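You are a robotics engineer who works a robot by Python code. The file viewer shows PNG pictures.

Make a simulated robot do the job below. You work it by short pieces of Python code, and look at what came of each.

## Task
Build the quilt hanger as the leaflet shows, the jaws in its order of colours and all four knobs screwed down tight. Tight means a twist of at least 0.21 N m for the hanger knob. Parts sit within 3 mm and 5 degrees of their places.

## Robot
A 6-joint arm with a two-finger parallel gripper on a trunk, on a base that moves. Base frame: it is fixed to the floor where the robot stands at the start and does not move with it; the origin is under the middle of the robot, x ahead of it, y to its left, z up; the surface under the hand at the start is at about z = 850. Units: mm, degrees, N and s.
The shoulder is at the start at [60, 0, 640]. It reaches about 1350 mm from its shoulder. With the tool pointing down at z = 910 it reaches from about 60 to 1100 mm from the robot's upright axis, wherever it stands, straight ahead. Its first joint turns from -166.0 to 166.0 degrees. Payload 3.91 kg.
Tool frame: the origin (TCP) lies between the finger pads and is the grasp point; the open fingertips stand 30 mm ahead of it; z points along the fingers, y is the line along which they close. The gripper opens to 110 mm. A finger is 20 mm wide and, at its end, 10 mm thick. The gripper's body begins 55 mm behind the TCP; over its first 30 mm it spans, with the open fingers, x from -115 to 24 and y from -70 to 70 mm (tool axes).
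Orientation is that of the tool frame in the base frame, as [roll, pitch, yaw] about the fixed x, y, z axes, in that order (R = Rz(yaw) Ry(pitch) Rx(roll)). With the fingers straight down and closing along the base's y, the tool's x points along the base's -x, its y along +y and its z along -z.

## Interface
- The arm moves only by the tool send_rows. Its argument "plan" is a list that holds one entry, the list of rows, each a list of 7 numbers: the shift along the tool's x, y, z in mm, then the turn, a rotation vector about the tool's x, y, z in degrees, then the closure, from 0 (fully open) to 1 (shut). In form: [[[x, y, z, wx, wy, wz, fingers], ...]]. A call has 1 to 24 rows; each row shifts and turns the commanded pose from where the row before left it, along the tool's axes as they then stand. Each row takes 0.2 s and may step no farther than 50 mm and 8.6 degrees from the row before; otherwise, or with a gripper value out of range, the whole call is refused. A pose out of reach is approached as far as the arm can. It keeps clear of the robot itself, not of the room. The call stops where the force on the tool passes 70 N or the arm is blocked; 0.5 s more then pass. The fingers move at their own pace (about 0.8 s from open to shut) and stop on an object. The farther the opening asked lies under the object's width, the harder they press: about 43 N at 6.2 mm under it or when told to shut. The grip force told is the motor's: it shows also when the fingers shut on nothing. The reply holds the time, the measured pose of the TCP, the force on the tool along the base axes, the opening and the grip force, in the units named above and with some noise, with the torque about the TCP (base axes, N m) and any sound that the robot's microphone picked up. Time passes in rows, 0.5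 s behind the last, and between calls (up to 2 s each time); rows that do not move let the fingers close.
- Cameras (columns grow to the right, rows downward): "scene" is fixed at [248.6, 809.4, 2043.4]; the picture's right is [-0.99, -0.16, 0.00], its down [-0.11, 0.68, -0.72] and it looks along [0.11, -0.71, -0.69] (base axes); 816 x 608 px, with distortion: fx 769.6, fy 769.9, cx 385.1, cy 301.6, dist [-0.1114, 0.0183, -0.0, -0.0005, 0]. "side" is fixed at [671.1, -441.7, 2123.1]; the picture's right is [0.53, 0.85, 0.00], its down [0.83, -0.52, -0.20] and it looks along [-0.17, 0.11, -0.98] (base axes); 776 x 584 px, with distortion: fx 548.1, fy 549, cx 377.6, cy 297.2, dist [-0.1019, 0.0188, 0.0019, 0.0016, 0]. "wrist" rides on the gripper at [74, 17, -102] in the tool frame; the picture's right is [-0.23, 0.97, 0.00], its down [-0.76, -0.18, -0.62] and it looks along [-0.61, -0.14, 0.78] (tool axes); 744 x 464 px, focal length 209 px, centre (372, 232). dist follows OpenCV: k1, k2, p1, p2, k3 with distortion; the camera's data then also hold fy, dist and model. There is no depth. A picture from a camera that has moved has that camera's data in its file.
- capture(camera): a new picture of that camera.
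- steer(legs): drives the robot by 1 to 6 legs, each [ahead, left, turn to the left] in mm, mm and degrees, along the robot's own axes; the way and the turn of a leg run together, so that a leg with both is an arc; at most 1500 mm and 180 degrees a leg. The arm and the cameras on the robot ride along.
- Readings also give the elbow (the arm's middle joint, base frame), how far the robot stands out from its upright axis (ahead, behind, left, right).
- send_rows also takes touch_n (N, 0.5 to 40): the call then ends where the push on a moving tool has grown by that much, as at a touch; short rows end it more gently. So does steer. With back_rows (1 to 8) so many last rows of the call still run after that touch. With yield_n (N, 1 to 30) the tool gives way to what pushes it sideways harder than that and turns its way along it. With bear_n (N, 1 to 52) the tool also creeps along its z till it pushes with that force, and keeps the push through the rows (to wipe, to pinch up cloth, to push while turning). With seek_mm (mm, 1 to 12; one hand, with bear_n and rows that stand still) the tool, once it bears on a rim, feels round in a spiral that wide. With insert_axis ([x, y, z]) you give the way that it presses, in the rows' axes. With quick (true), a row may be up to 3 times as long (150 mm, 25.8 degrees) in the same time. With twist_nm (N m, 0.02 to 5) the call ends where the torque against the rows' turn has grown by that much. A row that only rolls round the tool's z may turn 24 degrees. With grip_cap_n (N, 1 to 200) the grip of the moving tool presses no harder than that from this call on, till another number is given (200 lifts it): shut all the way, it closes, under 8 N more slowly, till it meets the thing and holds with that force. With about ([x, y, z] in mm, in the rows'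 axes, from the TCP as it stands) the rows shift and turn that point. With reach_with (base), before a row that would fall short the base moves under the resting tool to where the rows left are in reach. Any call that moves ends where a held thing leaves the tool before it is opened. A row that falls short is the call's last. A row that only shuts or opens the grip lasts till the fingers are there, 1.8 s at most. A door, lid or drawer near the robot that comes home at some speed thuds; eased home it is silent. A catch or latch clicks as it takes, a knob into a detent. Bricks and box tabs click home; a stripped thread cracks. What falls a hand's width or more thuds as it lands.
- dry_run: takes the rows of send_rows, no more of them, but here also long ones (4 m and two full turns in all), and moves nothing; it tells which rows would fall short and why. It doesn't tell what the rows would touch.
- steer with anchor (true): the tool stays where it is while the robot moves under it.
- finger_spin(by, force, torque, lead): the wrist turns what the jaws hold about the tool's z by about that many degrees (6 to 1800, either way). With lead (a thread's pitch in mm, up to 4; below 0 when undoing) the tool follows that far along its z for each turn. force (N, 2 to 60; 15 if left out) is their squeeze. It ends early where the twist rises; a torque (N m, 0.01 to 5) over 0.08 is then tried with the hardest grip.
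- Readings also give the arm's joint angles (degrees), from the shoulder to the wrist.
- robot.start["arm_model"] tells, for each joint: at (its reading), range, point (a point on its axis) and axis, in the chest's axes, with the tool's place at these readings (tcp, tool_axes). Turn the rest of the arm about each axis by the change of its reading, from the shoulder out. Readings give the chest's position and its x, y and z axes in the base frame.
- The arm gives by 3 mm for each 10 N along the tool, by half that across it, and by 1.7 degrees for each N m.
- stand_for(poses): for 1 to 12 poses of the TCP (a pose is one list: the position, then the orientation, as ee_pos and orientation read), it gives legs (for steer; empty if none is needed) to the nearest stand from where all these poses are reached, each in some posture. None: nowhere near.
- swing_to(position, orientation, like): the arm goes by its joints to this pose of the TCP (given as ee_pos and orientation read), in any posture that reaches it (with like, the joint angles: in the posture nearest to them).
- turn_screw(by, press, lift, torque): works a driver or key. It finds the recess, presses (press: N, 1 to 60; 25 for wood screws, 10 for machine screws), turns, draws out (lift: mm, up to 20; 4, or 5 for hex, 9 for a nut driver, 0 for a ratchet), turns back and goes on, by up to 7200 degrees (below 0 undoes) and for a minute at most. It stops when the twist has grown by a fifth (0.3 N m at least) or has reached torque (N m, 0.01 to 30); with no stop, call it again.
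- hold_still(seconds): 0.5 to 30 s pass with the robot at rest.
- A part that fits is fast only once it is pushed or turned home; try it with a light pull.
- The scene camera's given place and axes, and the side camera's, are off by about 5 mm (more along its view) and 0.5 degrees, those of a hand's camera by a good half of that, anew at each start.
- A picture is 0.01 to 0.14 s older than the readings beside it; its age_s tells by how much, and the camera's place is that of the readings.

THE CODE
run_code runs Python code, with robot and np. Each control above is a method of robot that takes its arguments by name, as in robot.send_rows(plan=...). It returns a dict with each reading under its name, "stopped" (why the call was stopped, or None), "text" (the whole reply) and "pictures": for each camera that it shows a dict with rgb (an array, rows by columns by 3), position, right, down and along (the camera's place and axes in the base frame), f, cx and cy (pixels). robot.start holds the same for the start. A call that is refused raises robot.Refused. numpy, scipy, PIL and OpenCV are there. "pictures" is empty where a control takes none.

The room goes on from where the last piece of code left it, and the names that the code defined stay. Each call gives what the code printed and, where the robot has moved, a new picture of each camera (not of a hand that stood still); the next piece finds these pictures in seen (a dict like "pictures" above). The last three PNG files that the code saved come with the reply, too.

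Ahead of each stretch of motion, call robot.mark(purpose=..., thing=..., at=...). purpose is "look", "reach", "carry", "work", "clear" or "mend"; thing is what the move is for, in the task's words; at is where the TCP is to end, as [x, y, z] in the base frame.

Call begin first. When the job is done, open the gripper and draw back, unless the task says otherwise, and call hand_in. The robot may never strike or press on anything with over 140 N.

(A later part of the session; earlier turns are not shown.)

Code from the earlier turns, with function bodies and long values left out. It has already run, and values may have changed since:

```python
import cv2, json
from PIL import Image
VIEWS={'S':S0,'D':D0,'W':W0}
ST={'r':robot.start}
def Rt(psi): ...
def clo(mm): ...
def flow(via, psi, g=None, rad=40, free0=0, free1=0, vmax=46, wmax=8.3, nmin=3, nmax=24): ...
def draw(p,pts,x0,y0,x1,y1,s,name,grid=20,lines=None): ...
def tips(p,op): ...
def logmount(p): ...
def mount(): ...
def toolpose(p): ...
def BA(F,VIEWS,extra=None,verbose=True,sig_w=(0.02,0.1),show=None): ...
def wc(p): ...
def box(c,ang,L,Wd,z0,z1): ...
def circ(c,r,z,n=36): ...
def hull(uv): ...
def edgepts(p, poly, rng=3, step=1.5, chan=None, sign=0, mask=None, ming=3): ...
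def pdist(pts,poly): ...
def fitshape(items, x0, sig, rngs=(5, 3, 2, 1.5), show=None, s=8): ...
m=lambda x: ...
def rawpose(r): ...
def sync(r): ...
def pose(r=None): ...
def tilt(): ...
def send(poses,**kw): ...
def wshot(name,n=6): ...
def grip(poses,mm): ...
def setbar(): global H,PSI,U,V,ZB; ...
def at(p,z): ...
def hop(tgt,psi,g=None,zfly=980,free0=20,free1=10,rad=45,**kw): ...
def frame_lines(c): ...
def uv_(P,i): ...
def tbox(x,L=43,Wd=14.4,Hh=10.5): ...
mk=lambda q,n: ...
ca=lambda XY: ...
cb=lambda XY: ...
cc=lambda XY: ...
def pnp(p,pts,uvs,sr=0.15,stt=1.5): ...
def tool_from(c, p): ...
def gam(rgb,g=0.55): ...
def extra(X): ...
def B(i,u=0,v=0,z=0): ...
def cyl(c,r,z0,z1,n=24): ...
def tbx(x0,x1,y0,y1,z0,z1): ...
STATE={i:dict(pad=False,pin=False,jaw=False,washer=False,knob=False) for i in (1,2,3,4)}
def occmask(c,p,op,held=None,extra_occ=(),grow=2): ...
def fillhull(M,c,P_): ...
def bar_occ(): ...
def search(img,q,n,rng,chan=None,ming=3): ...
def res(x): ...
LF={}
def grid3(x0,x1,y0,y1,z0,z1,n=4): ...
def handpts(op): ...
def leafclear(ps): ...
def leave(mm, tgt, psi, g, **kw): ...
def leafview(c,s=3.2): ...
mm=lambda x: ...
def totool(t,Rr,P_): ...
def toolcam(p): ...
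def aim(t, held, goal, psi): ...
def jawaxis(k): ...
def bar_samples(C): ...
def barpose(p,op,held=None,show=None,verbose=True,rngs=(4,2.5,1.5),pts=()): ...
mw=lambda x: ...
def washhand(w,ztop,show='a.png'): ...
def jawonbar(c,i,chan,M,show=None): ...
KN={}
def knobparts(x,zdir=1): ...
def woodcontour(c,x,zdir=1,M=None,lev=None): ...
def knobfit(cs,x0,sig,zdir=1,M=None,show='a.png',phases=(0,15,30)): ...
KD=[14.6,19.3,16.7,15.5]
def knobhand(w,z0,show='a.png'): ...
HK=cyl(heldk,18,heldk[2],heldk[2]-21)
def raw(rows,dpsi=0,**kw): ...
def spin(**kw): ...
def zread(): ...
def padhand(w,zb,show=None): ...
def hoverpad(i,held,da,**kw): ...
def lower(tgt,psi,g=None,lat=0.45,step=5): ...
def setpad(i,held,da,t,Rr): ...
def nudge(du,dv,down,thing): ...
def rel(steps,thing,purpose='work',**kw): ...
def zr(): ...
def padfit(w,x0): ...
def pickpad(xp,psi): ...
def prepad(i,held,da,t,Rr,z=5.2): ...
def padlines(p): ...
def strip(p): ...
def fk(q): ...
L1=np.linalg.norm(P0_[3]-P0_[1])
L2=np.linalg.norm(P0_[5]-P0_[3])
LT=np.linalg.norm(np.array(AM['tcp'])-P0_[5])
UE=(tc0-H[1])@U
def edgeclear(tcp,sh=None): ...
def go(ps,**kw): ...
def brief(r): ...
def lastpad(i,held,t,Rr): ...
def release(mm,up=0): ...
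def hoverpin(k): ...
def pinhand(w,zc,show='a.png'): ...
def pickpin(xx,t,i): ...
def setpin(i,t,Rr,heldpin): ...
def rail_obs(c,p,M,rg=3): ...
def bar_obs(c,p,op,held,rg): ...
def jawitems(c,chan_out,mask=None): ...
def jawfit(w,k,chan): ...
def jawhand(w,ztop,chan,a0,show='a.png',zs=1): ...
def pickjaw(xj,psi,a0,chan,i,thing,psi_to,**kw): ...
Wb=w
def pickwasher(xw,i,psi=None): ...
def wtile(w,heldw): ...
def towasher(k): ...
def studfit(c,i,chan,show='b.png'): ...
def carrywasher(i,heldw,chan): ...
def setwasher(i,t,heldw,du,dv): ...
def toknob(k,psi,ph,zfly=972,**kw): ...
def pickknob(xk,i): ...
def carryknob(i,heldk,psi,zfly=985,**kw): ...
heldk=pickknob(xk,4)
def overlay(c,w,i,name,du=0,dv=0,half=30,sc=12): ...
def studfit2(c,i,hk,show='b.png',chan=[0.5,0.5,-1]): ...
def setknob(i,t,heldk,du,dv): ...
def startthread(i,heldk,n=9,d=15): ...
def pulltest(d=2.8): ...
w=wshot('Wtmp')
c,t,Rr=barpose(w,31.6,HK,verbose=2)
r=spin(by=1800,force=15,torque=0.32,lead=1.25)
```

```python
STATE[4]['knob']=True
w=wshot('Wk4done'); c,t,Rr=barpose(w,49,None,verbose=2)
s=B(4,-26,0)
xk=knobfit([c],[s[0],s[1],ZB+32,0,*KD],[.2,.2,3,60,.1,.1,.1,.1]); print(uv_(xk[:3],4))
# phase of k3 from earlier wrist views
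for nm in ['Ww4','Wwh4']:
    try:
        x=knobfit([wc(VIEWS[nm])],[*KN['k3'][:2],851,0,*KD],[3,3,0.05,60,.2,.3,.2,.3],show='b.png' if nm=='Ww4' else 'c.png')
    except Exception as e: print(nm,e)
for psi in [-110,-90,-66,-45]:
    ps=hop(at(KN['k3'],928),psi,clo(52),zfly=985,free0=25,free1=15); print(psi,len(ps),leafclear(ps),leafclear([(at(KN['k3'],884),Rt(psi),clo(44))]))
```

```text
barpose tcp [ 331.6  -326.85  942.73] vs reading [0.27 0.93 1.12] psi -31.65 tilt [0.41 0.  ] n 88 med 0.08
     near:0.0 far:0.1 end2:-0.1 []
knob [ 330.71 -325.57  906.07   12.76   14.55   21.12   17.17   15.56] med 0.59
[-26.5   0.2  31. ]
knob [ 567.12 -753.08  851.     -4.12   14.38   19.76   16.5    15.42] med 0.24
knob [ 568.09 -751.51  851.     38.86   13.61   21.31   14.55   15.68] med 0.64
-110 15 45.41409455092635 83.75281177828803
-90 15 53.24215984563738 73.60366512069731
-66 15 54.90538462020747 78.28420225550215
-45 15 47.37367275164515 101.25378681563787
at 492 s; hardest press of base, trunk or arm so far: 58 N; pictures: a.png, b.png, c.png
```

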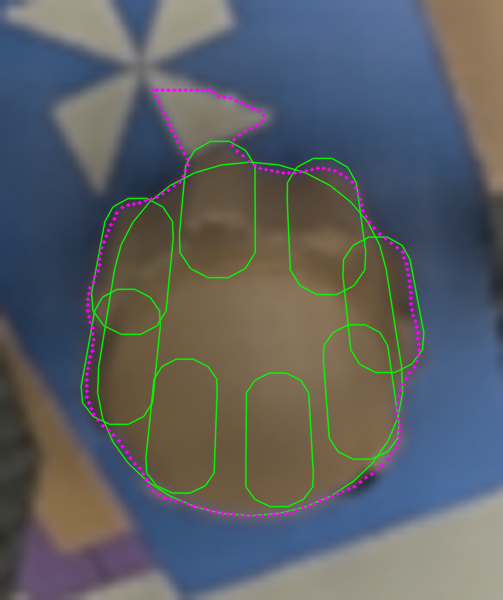

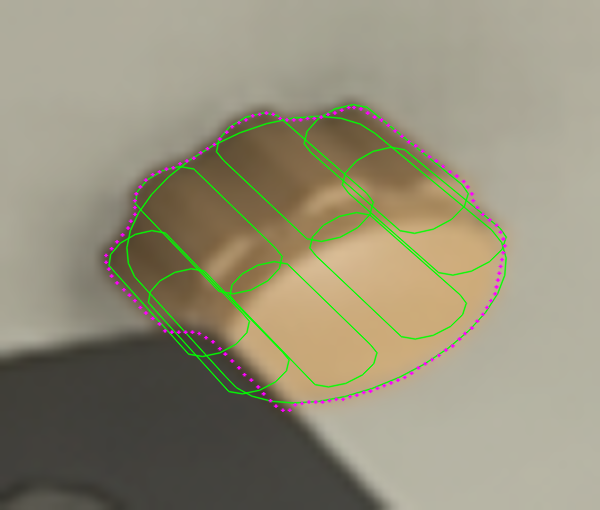

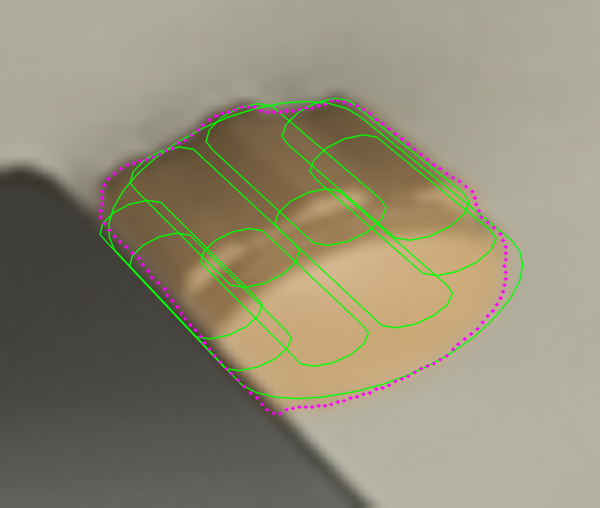

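```python
print({k:np.round(v) for k,v in LF.items()})
KN['k3']=np.array([567.1,-752.6,870.])
xk=toknob('k3',-71.5,-4,zfly=985,free0=30)
```

```text
{'TL': array([ 828., -207., 1117.]), 'TR': array([ 669., -594., 1115.]), 'BR': array([ 531., -538.,  854.]), 'BL': array([ 690., -149.,  856.])}
rows 15 leaflet clearance 56 edge 160
t 496.7 ee [567.5, -752.4, 929.4] cam->tcp [ 566.09 -753.22  930.9 ] psi -71.59 tilt [0.06 0.22] 
   F [0.1, -0.5, -0.1] T [0.01, 0.0, 0.0] open 52.1 grip 0.1 j7 29.8 stopped None
   aim err [-1.01 -0.62  2.9 ]
knob [ 566.47 -753.12  851.3    -6.42   14.76   18.97   16.97   15.73] med 0.16
at 497 s; hardest press of base, trunk or arm so far: 58 N; pictures: scene, wrist, side, a.png
```

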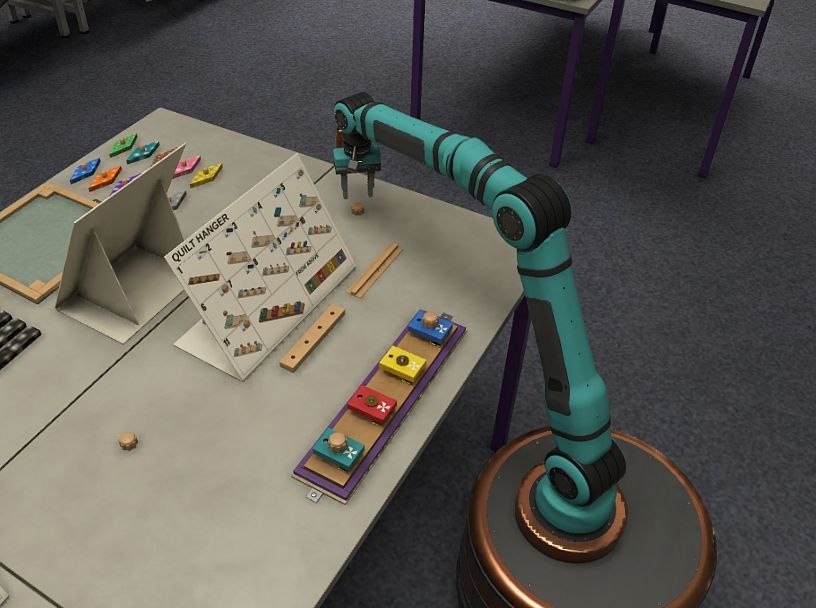

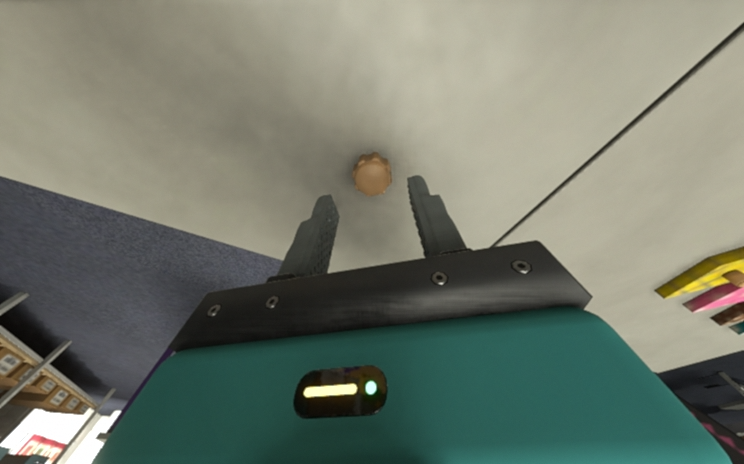

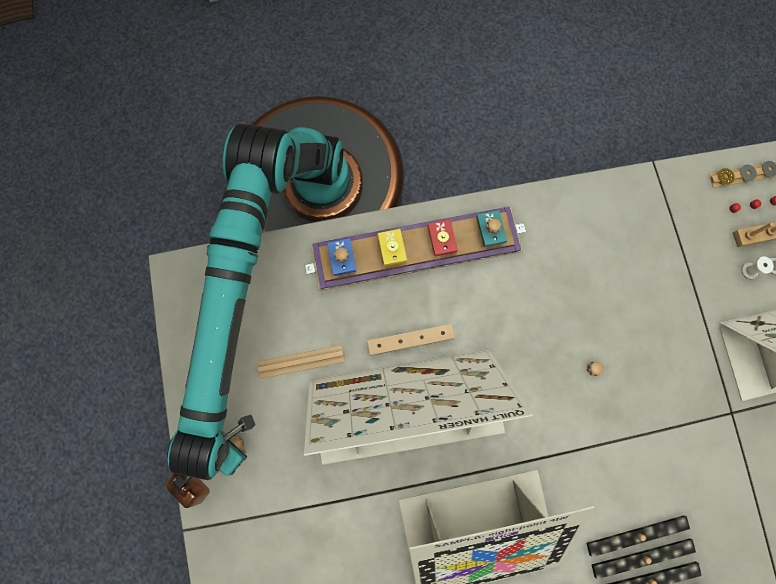

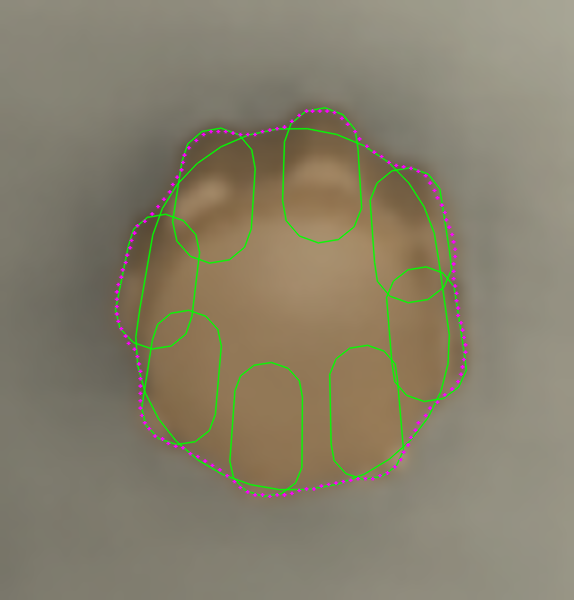

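```python
def carryknob(i,heldk,psi,via=(),zfly=985,**kw):
    e=np.array([np.cos(np.radians(psi)),np.sin(np.radians(psi)),0])
    tgt=B(i,-26,0,56)+16*e-Rt(psi)@heldk
    ps=flow([at(pose()[0],zfly)]+[at(v,zfly) for v in via]+[at(tgt,zfly),tgt],psi,None,**{**dict(free0=20,free1=5,rad=45),**kw})
    assert leafclear(ps)>35, leafclear(ps)
    robot.mark(purpose='carry',thing='hanger knob',at=(B(i,-26,0,36.7)-Rt(psi)@heldk).tolist())
    r=go(ps); assert r['stopped'] is None
    w=wshot('Wks%d'%i)
    c,t,Rr=barpose(w,31.6,HK,show='b.png',verbose=2); print(uv_(t+Rr@heldk,i))
    Image.fromarray(overlay(c,w,i,'')).save('a.png')
    return w,c,t,Rr,studfit2(c,i,0.8,show='c.png')
heldk=pickknob(xk,3); print(heldk)
w,c,t,Rr,xs=carryknob(3,heldk,PSI-10,via=[(450,-560)],free0=300)
```

```text
rows 8 leaflet clearance 75 edge 157
t 498.7 ee [566.2, -751.3, 882.0] cam->tcp [ 567.05 -750.6   884.38] psi -73.89 tilt [ 0.25 -0.17] 
   F [0.3, 0.2, 0.2] T [0.02, 0.03, 0.0] open 31.8 grip 24.7 j7 31.9 stopped None
   > mean force: [0.18, 0.14, -0.1]
   aim err [ 0.58  2.52 -0.72]
z0 33.21962651842
knob [-0.55 -0.29 33.22 23.51 14.84 19.31 17.07 15.85] med 0.17
[-0.55 -0.29 33.22]
rows 18 leaflet clearance 58 edge 158
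t 503.5 ee [387.1, -223.7, 959.6] cam->tcp [ 387.   -222.7   961.33] psi -30.87 tilt [-0.2  -0.16] 
   F [0.1, 0.3, 0.0] T [0.02, 0.0, 0.01] open 31.4 grip 41.9 j7 29.2 stopped None
   aim err [ 0.37 -1.51 -3.01]
barpose tcp [ 386.75 -222.56  961.41] vs reading [-0.25  0.14  0.07] psi -30.83 tilt [-0.2  -0.15] n 87 med 0.06
     near:0.0 far:0.0 []
[-9.5 -4.1 53.1]
fit [ 0.15 -0.06 -0.04 -0.25] n 22 med|r| 0.12 inl 1.00
at 503 s; hardest press of base, trunk or arm so far: 58 N; pictures: scene, wrist, side, b.png, a.png, c.png
```

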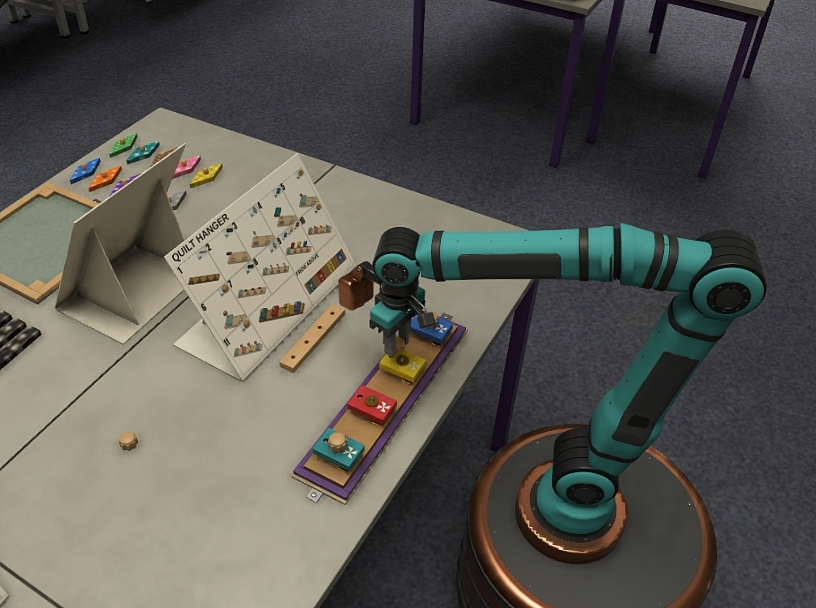

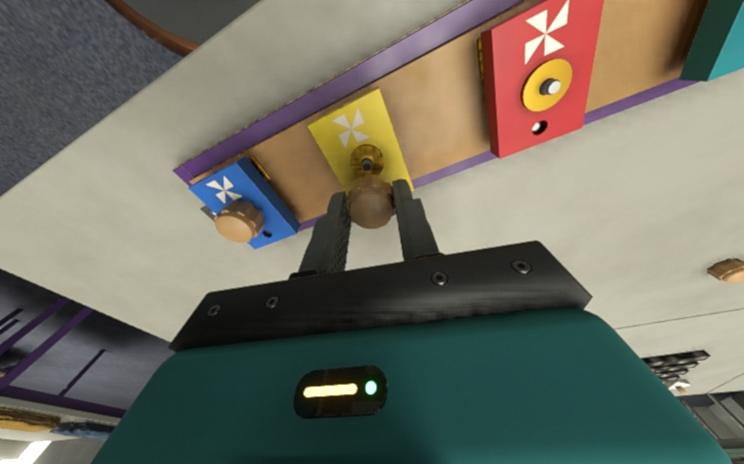

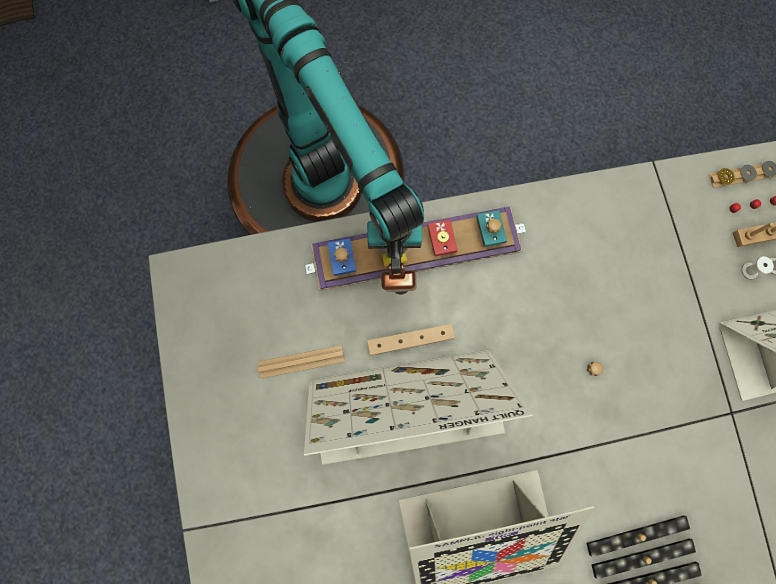

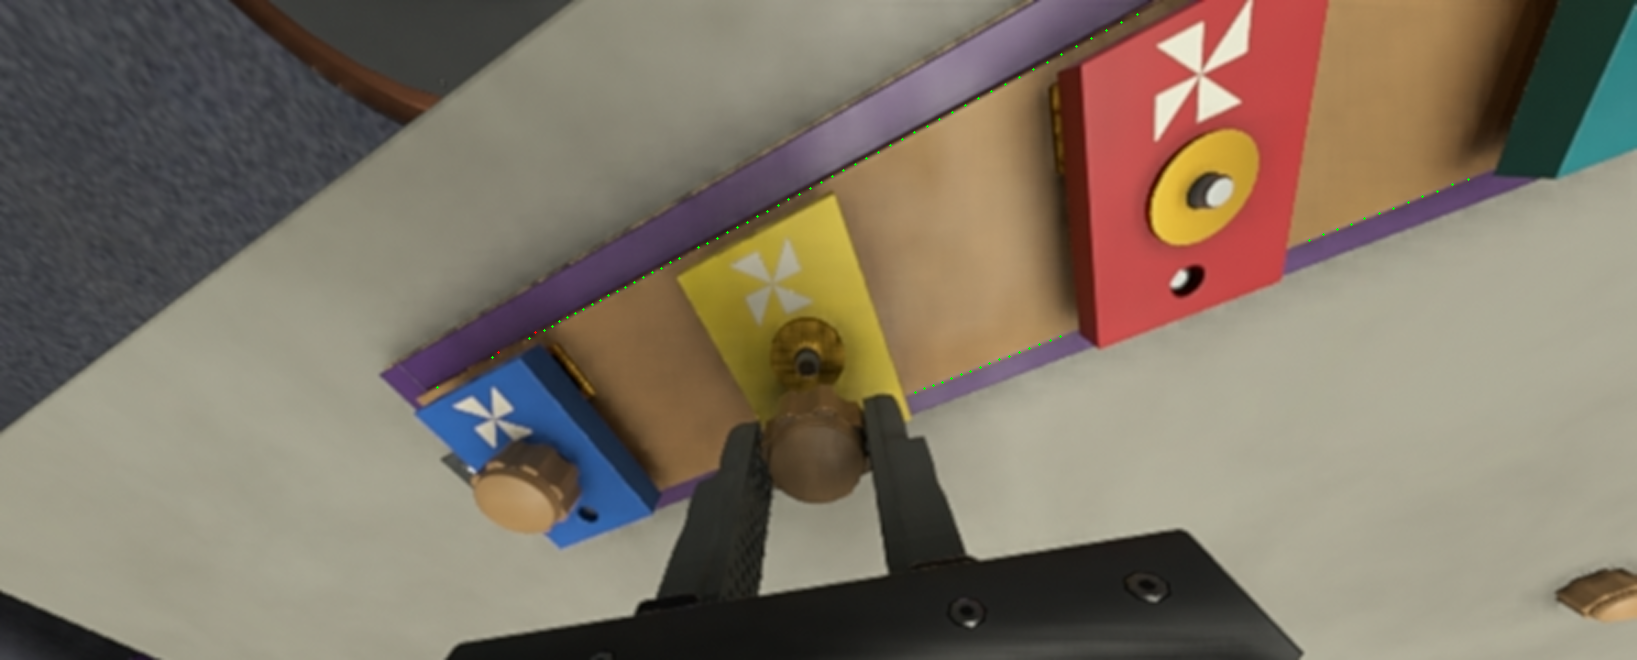

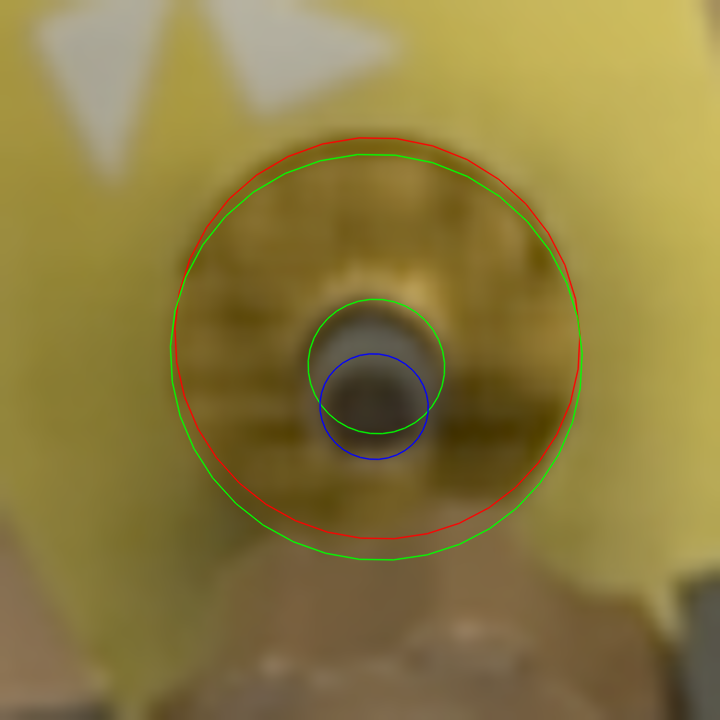

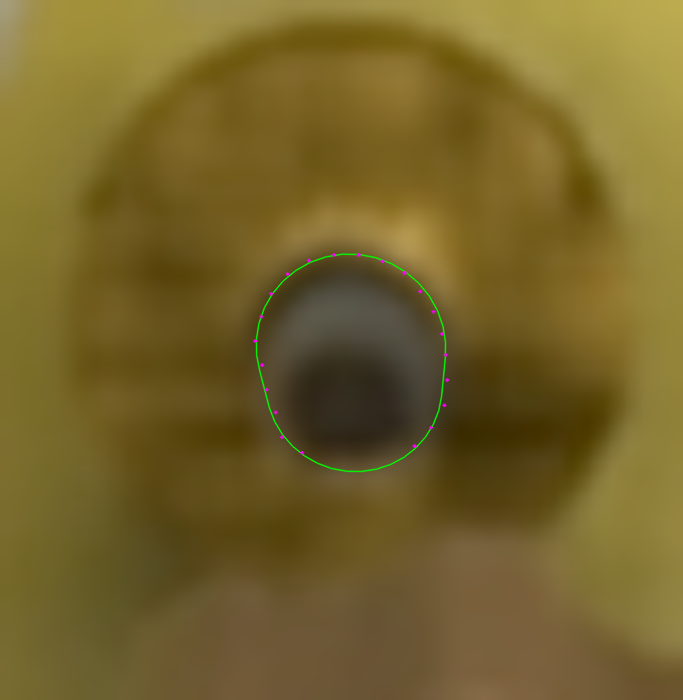

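```python
heldk[1]=0.0
w,c,t,Rr=setknob(3,t,heldk,0.1,-0.1)
Image.fromarray(overlay(c,w,2,'',half=45,sc=8)).save('a.png')
```

```text
rows 11 leaflet clearance 196 edge 311
t 506.2 ee [373.6, -213.3, 942.3] cam->tcp [ 373.13 -214.46  943.13] psi -30.81 tilt [-0.21 -0.15] 
   F [0.7, 1.0, 0.4] T [0.03, -0.03, -0.02] open 31.4 grip 42.0 j7 30.3 stopped stopped in row 11: the force on the tool changed by as much as was asked; the commanded pose now lies on the row's line, as far along as the tool got
   > stopped in row 11: the force on the tool changed by as much as was asked; the commanded pose now lies on the row's line, as far along as the tool got
   aim err [ 0.11 -0.9   2.86]
barpose tcp [ 372.82 -214.09  944.57] vs reading [-0.31  0.37  1.44] psi -30.86 tilt [-0.19 -0.18] n 104 med 0.06
     near:0.0 far:0.1 []
[-25.5  -0.8  36.2]
at 506 s; hardest press of base, trunk or arm so far: 58 N; pictures: scene, wrist, side, a.png
```

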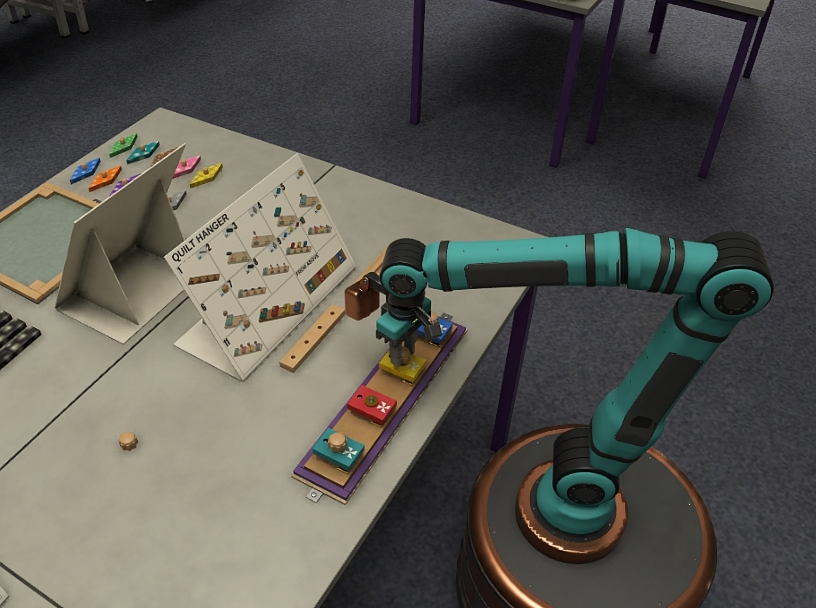

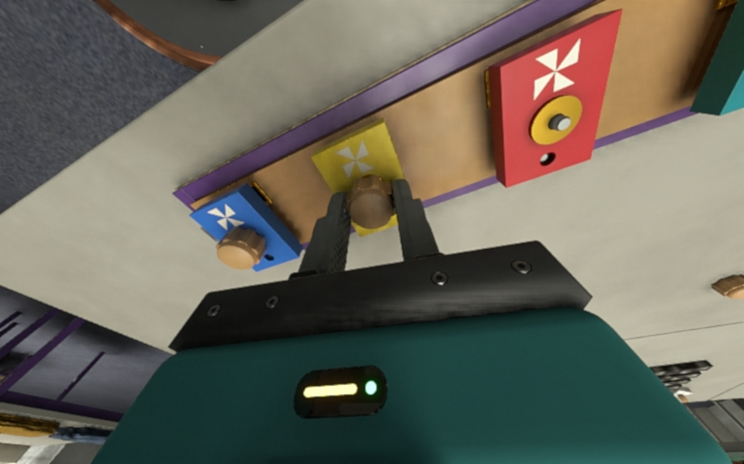

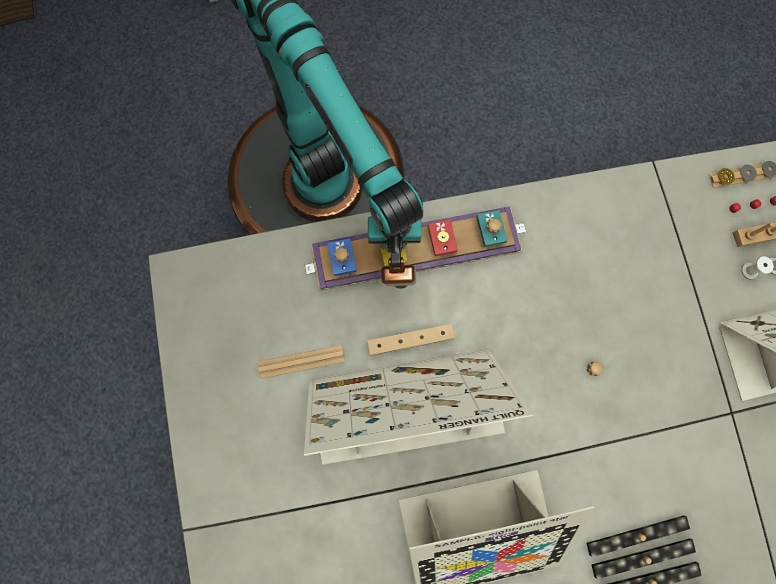

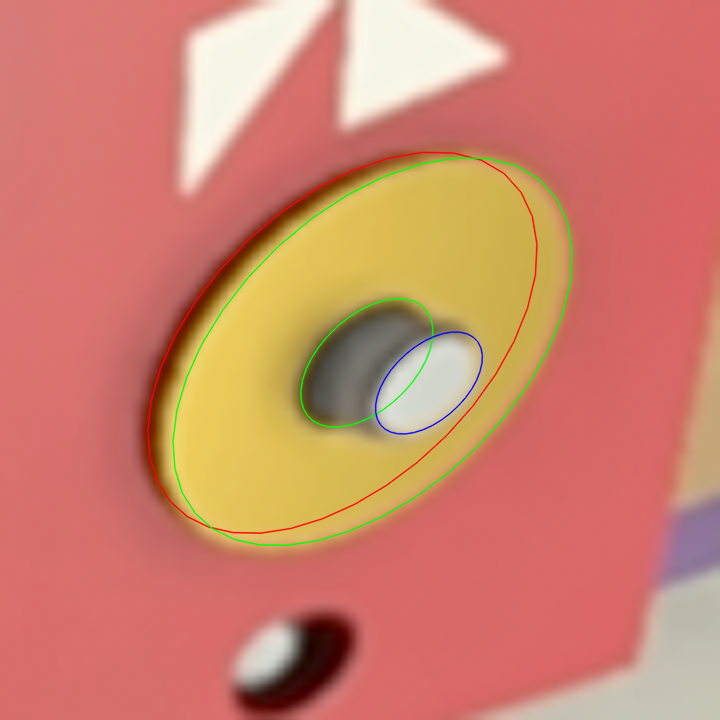

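```python
w,c,t,Rr=startthread(3,heldk)
r=pulltest()
w=wshot('Wtmp'); c,t,Rr=barpose(w,31.6,HK,verbose=2); print(uv_(t+Rr@heldk,3))
```

```text
t 508.5 ee [374.8, -214.2, 941.7] cam->tcp [ 374.12 -213.08  943.29] psi -165.77 tilt [-0.    0.07] 
   F [0.8, -3.4, 5.6] T [0.02, -0.01, 0.03] open 31.4 grip 41.6 j7 165.1 stopped None
t: 508.5
ee_pos: [374.8, -214.2, 941.7]
orientation: [-180.0, 0.1, 14.3]
contact_force: [0.8, -3.4, 5.6]
ft_torque: [0.02, -0.01, 0.03]
opening: 31.4
grip_force: 41.6
joint angles: [0.7, -17.2, 0.0, 119.4, 0.0, 77.8, 165.1]
elbow: [-170.4, -208.7, 1220.0]
joints allow a turn about the tool's z of: [0.0, -330.0]
robot x, y, heading: [-103.2, -209.1, 0.1]
stands out: [576.0, 305.0, 305.0, 305.0]
chest position: [-38.8, -209.1, 639.3]
chest axes: [[1.0, 0.0008, -0.0014], [-0.0008, 1.0, 0.0003], [0.0014, -0.0003, 1.0]]
hardest press of base, trunk or arm so far: 58 N
stops so far: 1
barpose tcp [ 373.33 -213.02  944.11] vs reading [-0.8   0.06  0.82] psi -165.77 tilt [0.01 0.08] n 110 med 0.06
     near:0.1 far:0.0 []
[-26.6   0.2  35.8]
t 509.4 ee [374.8, -214.2, 941.7] cam->tcp [ 374.19 -213.02  943.33] psi -165.76 tilt [-0.01  0.09] 
   F [1.6, -3.4, -2.7] T [-0.02, -0.03, -0.02] open 31.4 grip 41.8 j7 165.1 stopped None
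   > mean force: [0.87, -3.03, -1.76]
barpose tcp [ 373.4  -212.89  944.09] vs reading [-0.78  0.13  0.77] psi -165.81 tilt [0.   0.11] n 110 med 0.06
     near:0.1 far:-0.0 []
[-26.5   0.4  35.7]
at 509 s; hardest press of base, trunk or arm so far: 58 N; pictures: scene, wrist, side
```

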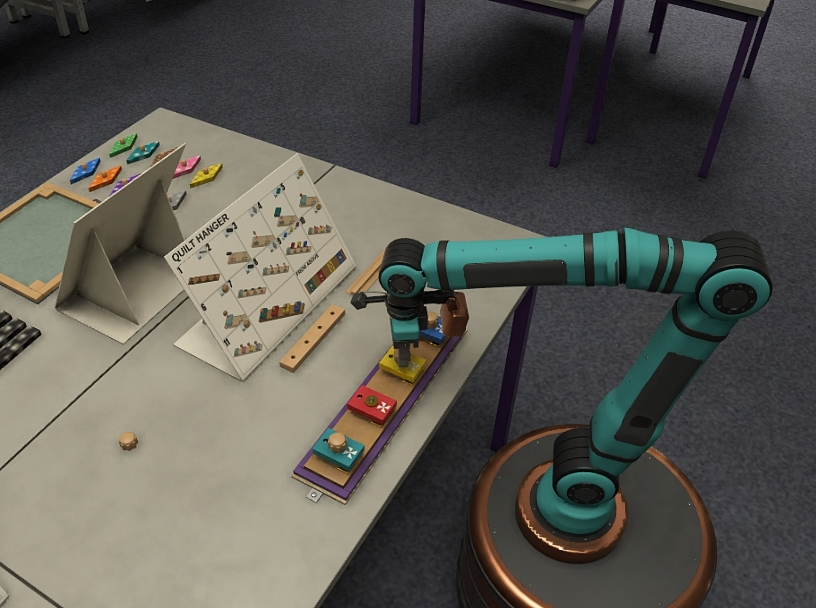

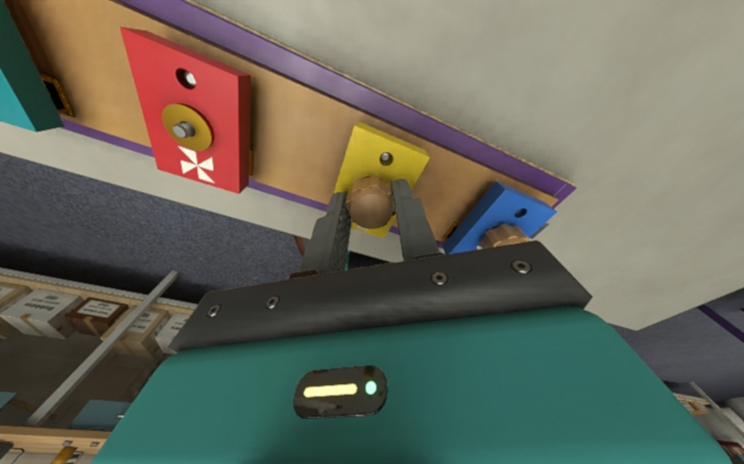

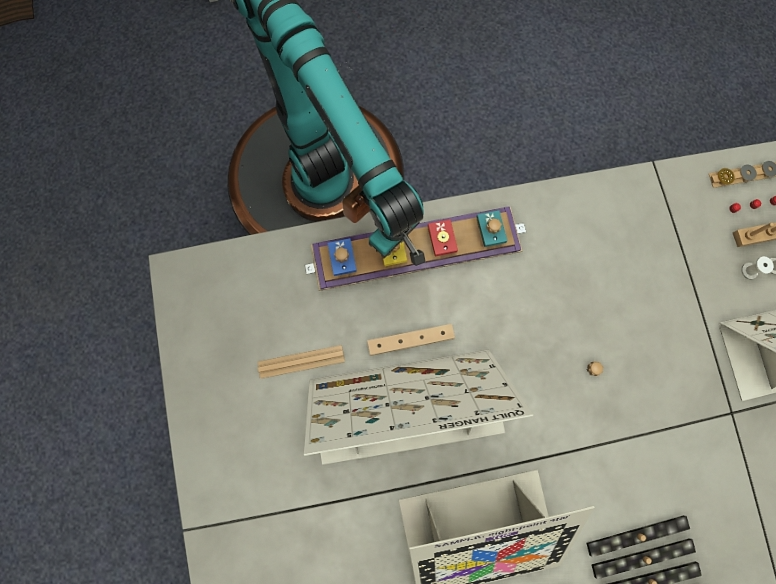

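```python
robot.mark(purpose='work',thing='hanger knob',at=(pose()[0]-[0,0,5]).tolist())
r=spin(by=1800,force=15,torque=0.32,lead=1.25)
w=wshot('Wtmp'); c,t,Rr=barpose(w,49,HK,verbose=2); print(uv_(t+Rr@heldk,3))
Image.fromarray(np.hstack([cv2.resize(gam(v['rgb'][150:250,320:425],0.7),None,fx=7,fy=7,interpolation=cv2.INTER_CUBIC) for v in (VIEWS['Wks3'],w)])).save('a.png')
```

```text
t 567.8 ee [374.9, -214.9, 938.5] cam->tcp [ 374.2  -215.79  939.94] psi -147.19 tilt [-0.02  0.58] 
   F [0.0, -0.3, 0.3] T [0.04, 0.01, -0.02] open 50.0 grip 0.0 j7 146.4 stopped None
   > mean force: [-0.61, -0.35, 0.05]
   > fingers rolled: 880.0
   > strokes: 6
barpose tcp [ 373.04 -213.85  940.4 ] vs reading [-1.16  1.94  0.47] psi -147.17 tilt [0.01 0.6 ] n 83 med 0.10
     near:0.0 far:0.0 []
[-26.7  -0.9  32.1]
at 568 s; hardest press of base, trunk or arm so far: 58 N; pictures: scene, wrist, side, a.png
```

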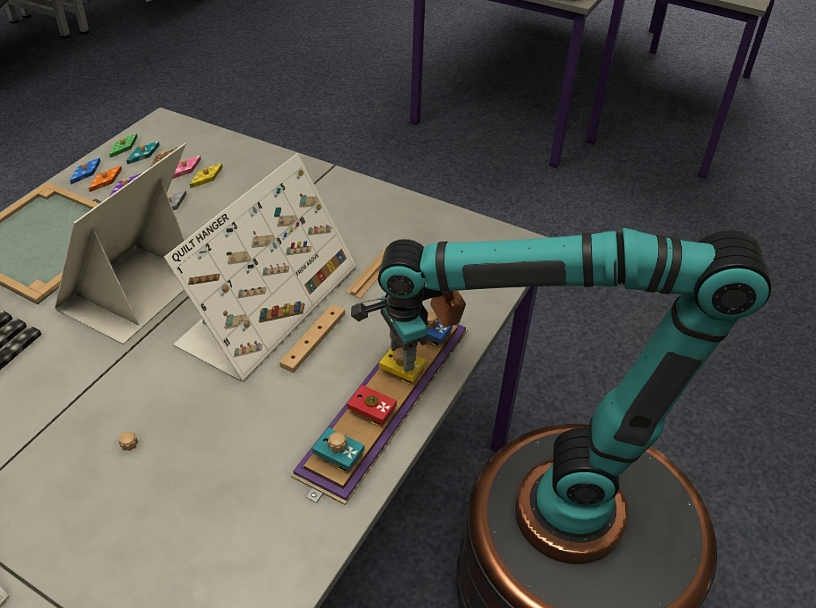

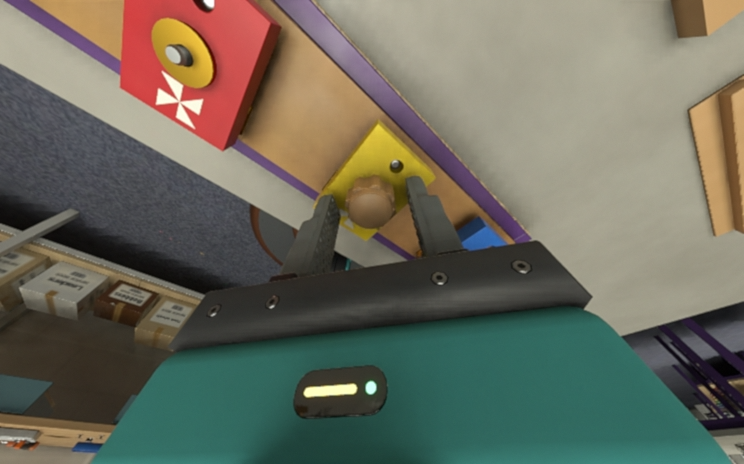

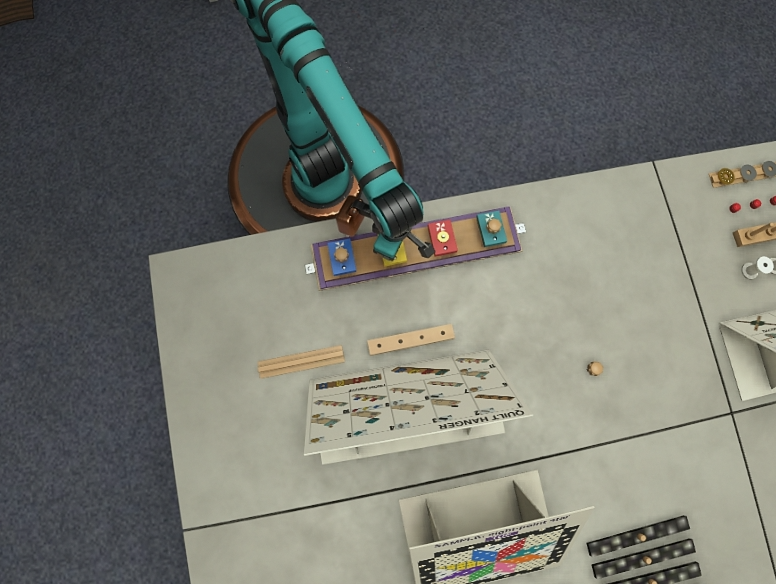

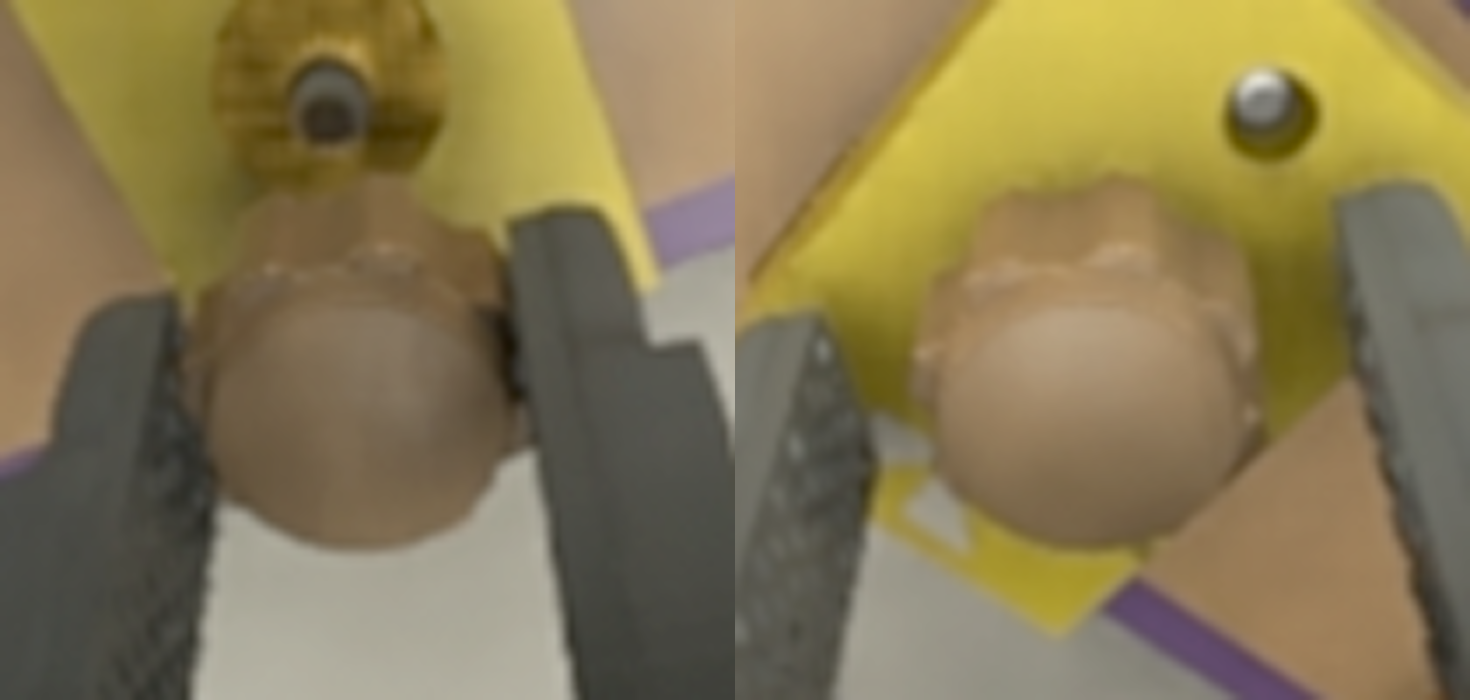

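```python
robot.mark(purpose='work',thing='hanger knob',at=(pose()[0]-[0,0,1.5]).tolist())
r=spin(by=1800,force=15,torque=0.32,lead=1.25)
w=wshot('Wk3done'); c,t,Rr=barpose(w,49,HK,verbose=2); print(uv_(t+Rr@heldk,3))
Image.fromarray(np.hstack([cv2.resize(gam(v['rgb'][150:250,320:425],0.7),None,fx=7,fy=7,interpolation=cv2.INTER_CUBIC) for v in (VIEWS['Wks3'],w)])).save('a.png')
x=knobfit([wc(Wb)],[*KN['k1'][:2],851,0,*KD],[3,3,0.05,60,.2,.3,.2,.3],show='b.png')
```

```text
t 613.3 ee [373.9, -214.2, 936.9] cam->tcp [ 374.04 -213.88  937.99] psi -50.72 tilt [0.52 0.87] 
   F [-0.2, -0.3, -0.6] T [0.01, 0.01, -0.02] open 49.1 grip 0.1 j7 49.7 stopped the twist at the wrist rose to the torque asked for
   > mean force: [0.11, -0.09, -0.06]
   > fingers rolled: 439.0
   > strokes: 5
   > stopped: the twist at the wrist rose to the torque asked for
barpose tcp [ 373.33 -213.2   938.85] vs reading [-0.71  0.68  0.86] psi -50.67 tilt [0.52 0.89] n 68 med 0.08
     near:0.1 far:0.0 []
[-26.1   0.2  30.5]
knob [859.51  38.14 851.    26.09  14.66  19.7   16.81  15.65] med 0.17
at 613 s; hardest press of base, trunk or arm so far: 58 N; pictures: scene, wrist, side, a.png, b.png
```

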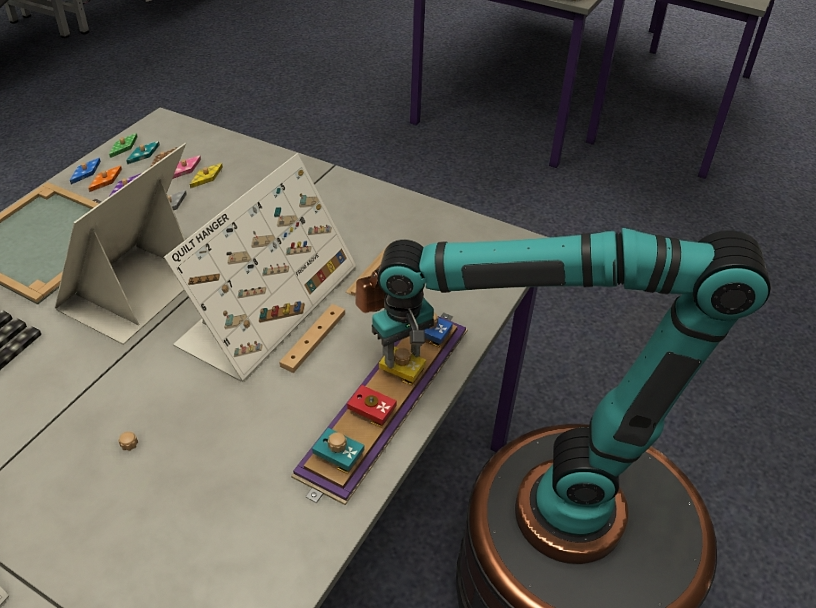

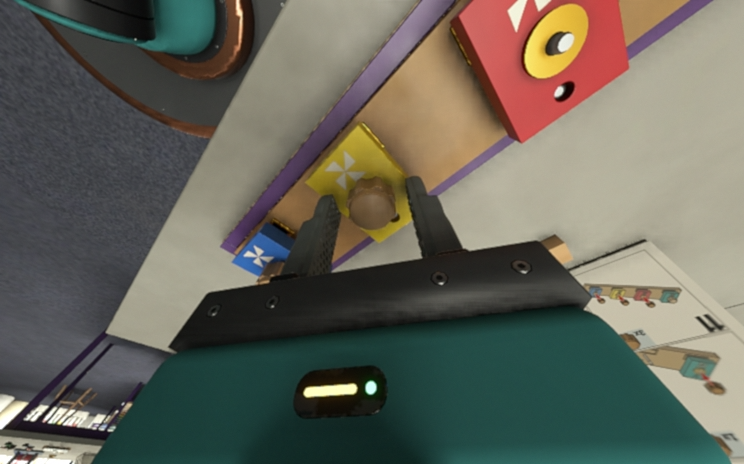

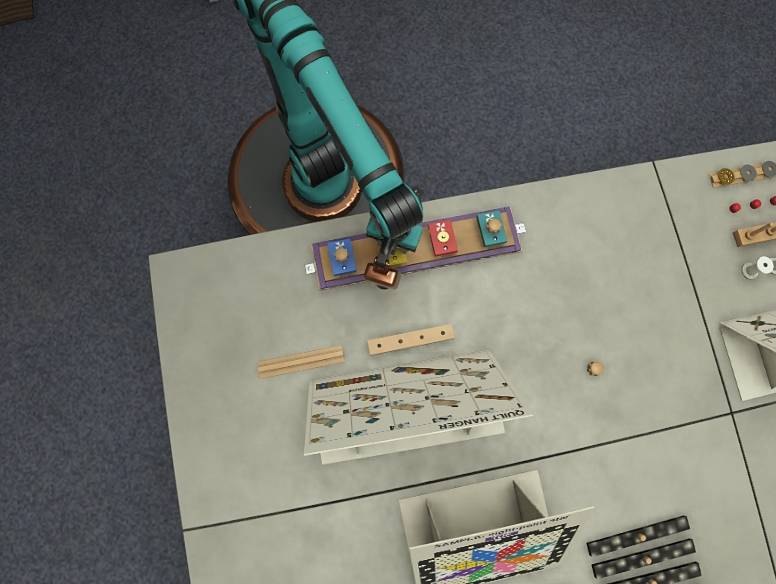

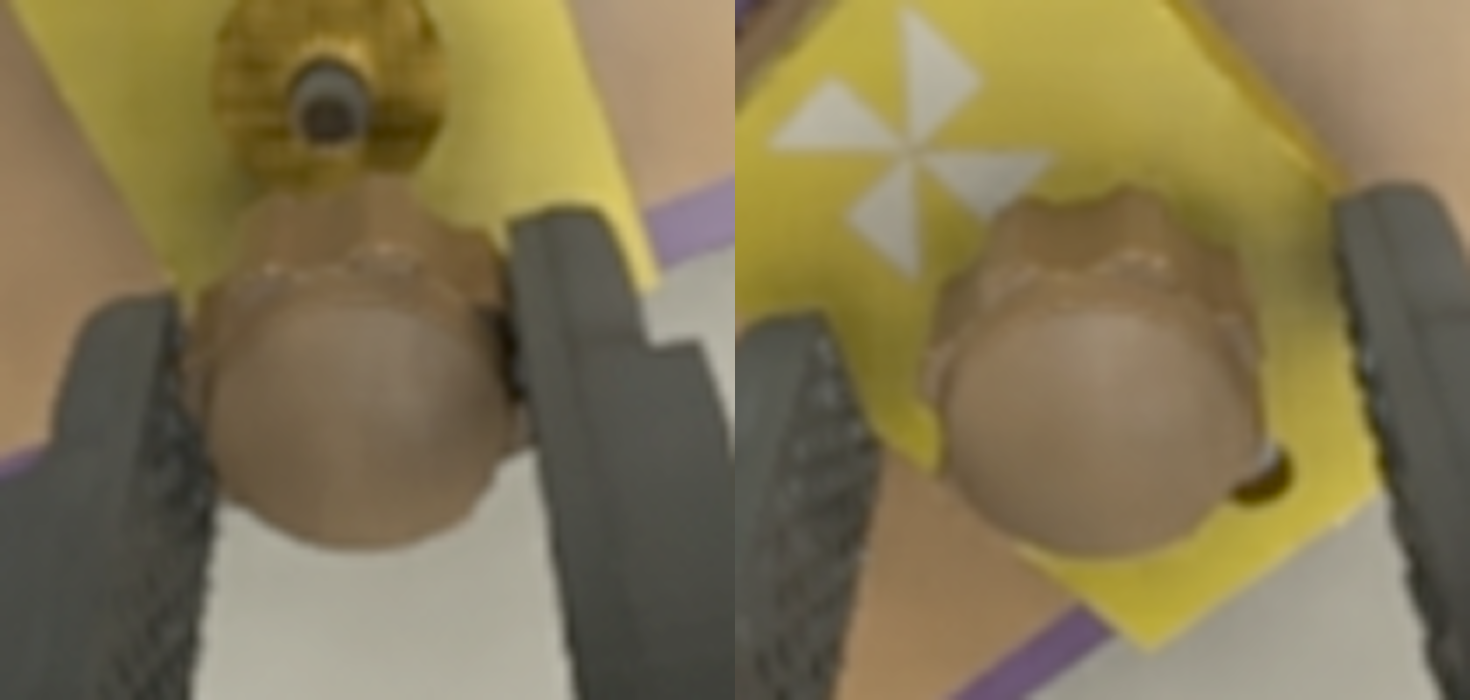

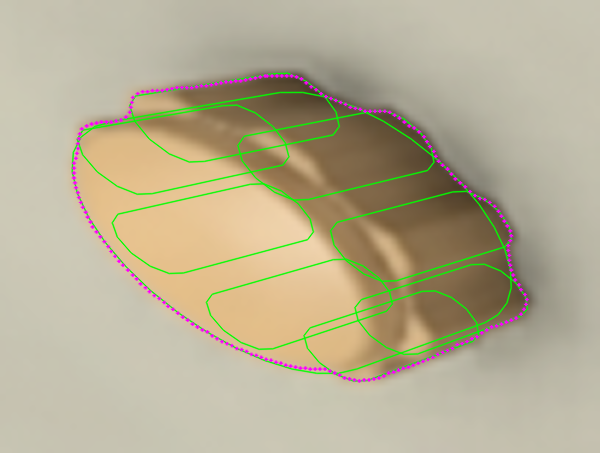

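```python
STATE[3]['knob']=True
KN['k1']=np.array([859.,38.1,870.])
p=pose()[0]
for psi in [3.5,48.5]:
  for via in [[],[(560,-40)],[(600,0)]]:
    ps=flow([at(p,985)]+[at(v,985) for v in via]+[at(KN['k1'],985),at(KN['k1'],928)],psi,clo(52),rad=45,free0=30,free1=15)
    print(psi,via,len(ps),round(leafclear(ps)),round(min(edgeclear(q) for q,_,_ in ps)),round(edgeclear(at(KN['k1'],882))))
print(ST['r']['elbow'],ST['r']['chest position'],UE,L1,L2,LT)
```

```text
3.5 [] 17 51 107 109
3.5 [(560, -40)] 17 93 107 109
3.5 [(600, 0)] 17 116 107 109
48.5 [] 19 65 107 109
48.5 [(560, -40)] 19 115 107 109
48.5 [(600, 0)] 19 127 107 109
[-168.9, -208.5, 1222.0] [-38.8, -208.8, 639.3] -139.7335478554092 594.525028909633 549.1922249995898 205.00175609003938
at 613 s; hardest press of base, trunk or arm so far: 58 N; pictures: none, as the robot has not moved
```

```python
ps=flow([at(p,985),at((560,-40),985),at(KN['k1'],985),at(KN['k1'],928)],3.5,clo(52),rad=45,free0=30,free1=15)
robot.mark(purpose='reach',thing='hanger knob',at=at(KN['k1'],884.8).tolist())
r=go(ps); print(r['elbow'],r['joint angles'])
w=wshot('Wk1')
xk=knobfit([wc(w)],[*KN['k1'][:2],851+pose()[0][2]-zr(),26,*KD],[3,3,0.05,60,.2,.3,.2,.3])
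```

```text
rows 17 leaflet clearance 93 edge 107
t 617.5 ee [858.3, 40.2, 926.5] cam->tcp [857.93  39.61 926.39] psi 3.77 tilt [ 0.2  -0.03] 
   F [-0.2, 0.1, 0.3] T [-0.01, 0.03, 0.02] open 51.0 grip 0.1 j7 11.8 stopped None
   aim err [-1.07  1.51 -1.61]
[324.6, -106.6, 1096.8] [-15.5, 35.0, 0.0, 55.8, 0.1, 88.8, 11.8]
knob [858.87  37.75 850.5   71.2   14.53  19.11  16.64  15.82] med 0.13
at 618 s; hardest press of base, trunk or arm so far: 58 N; pictures: scene, wrist, side, a.png
```

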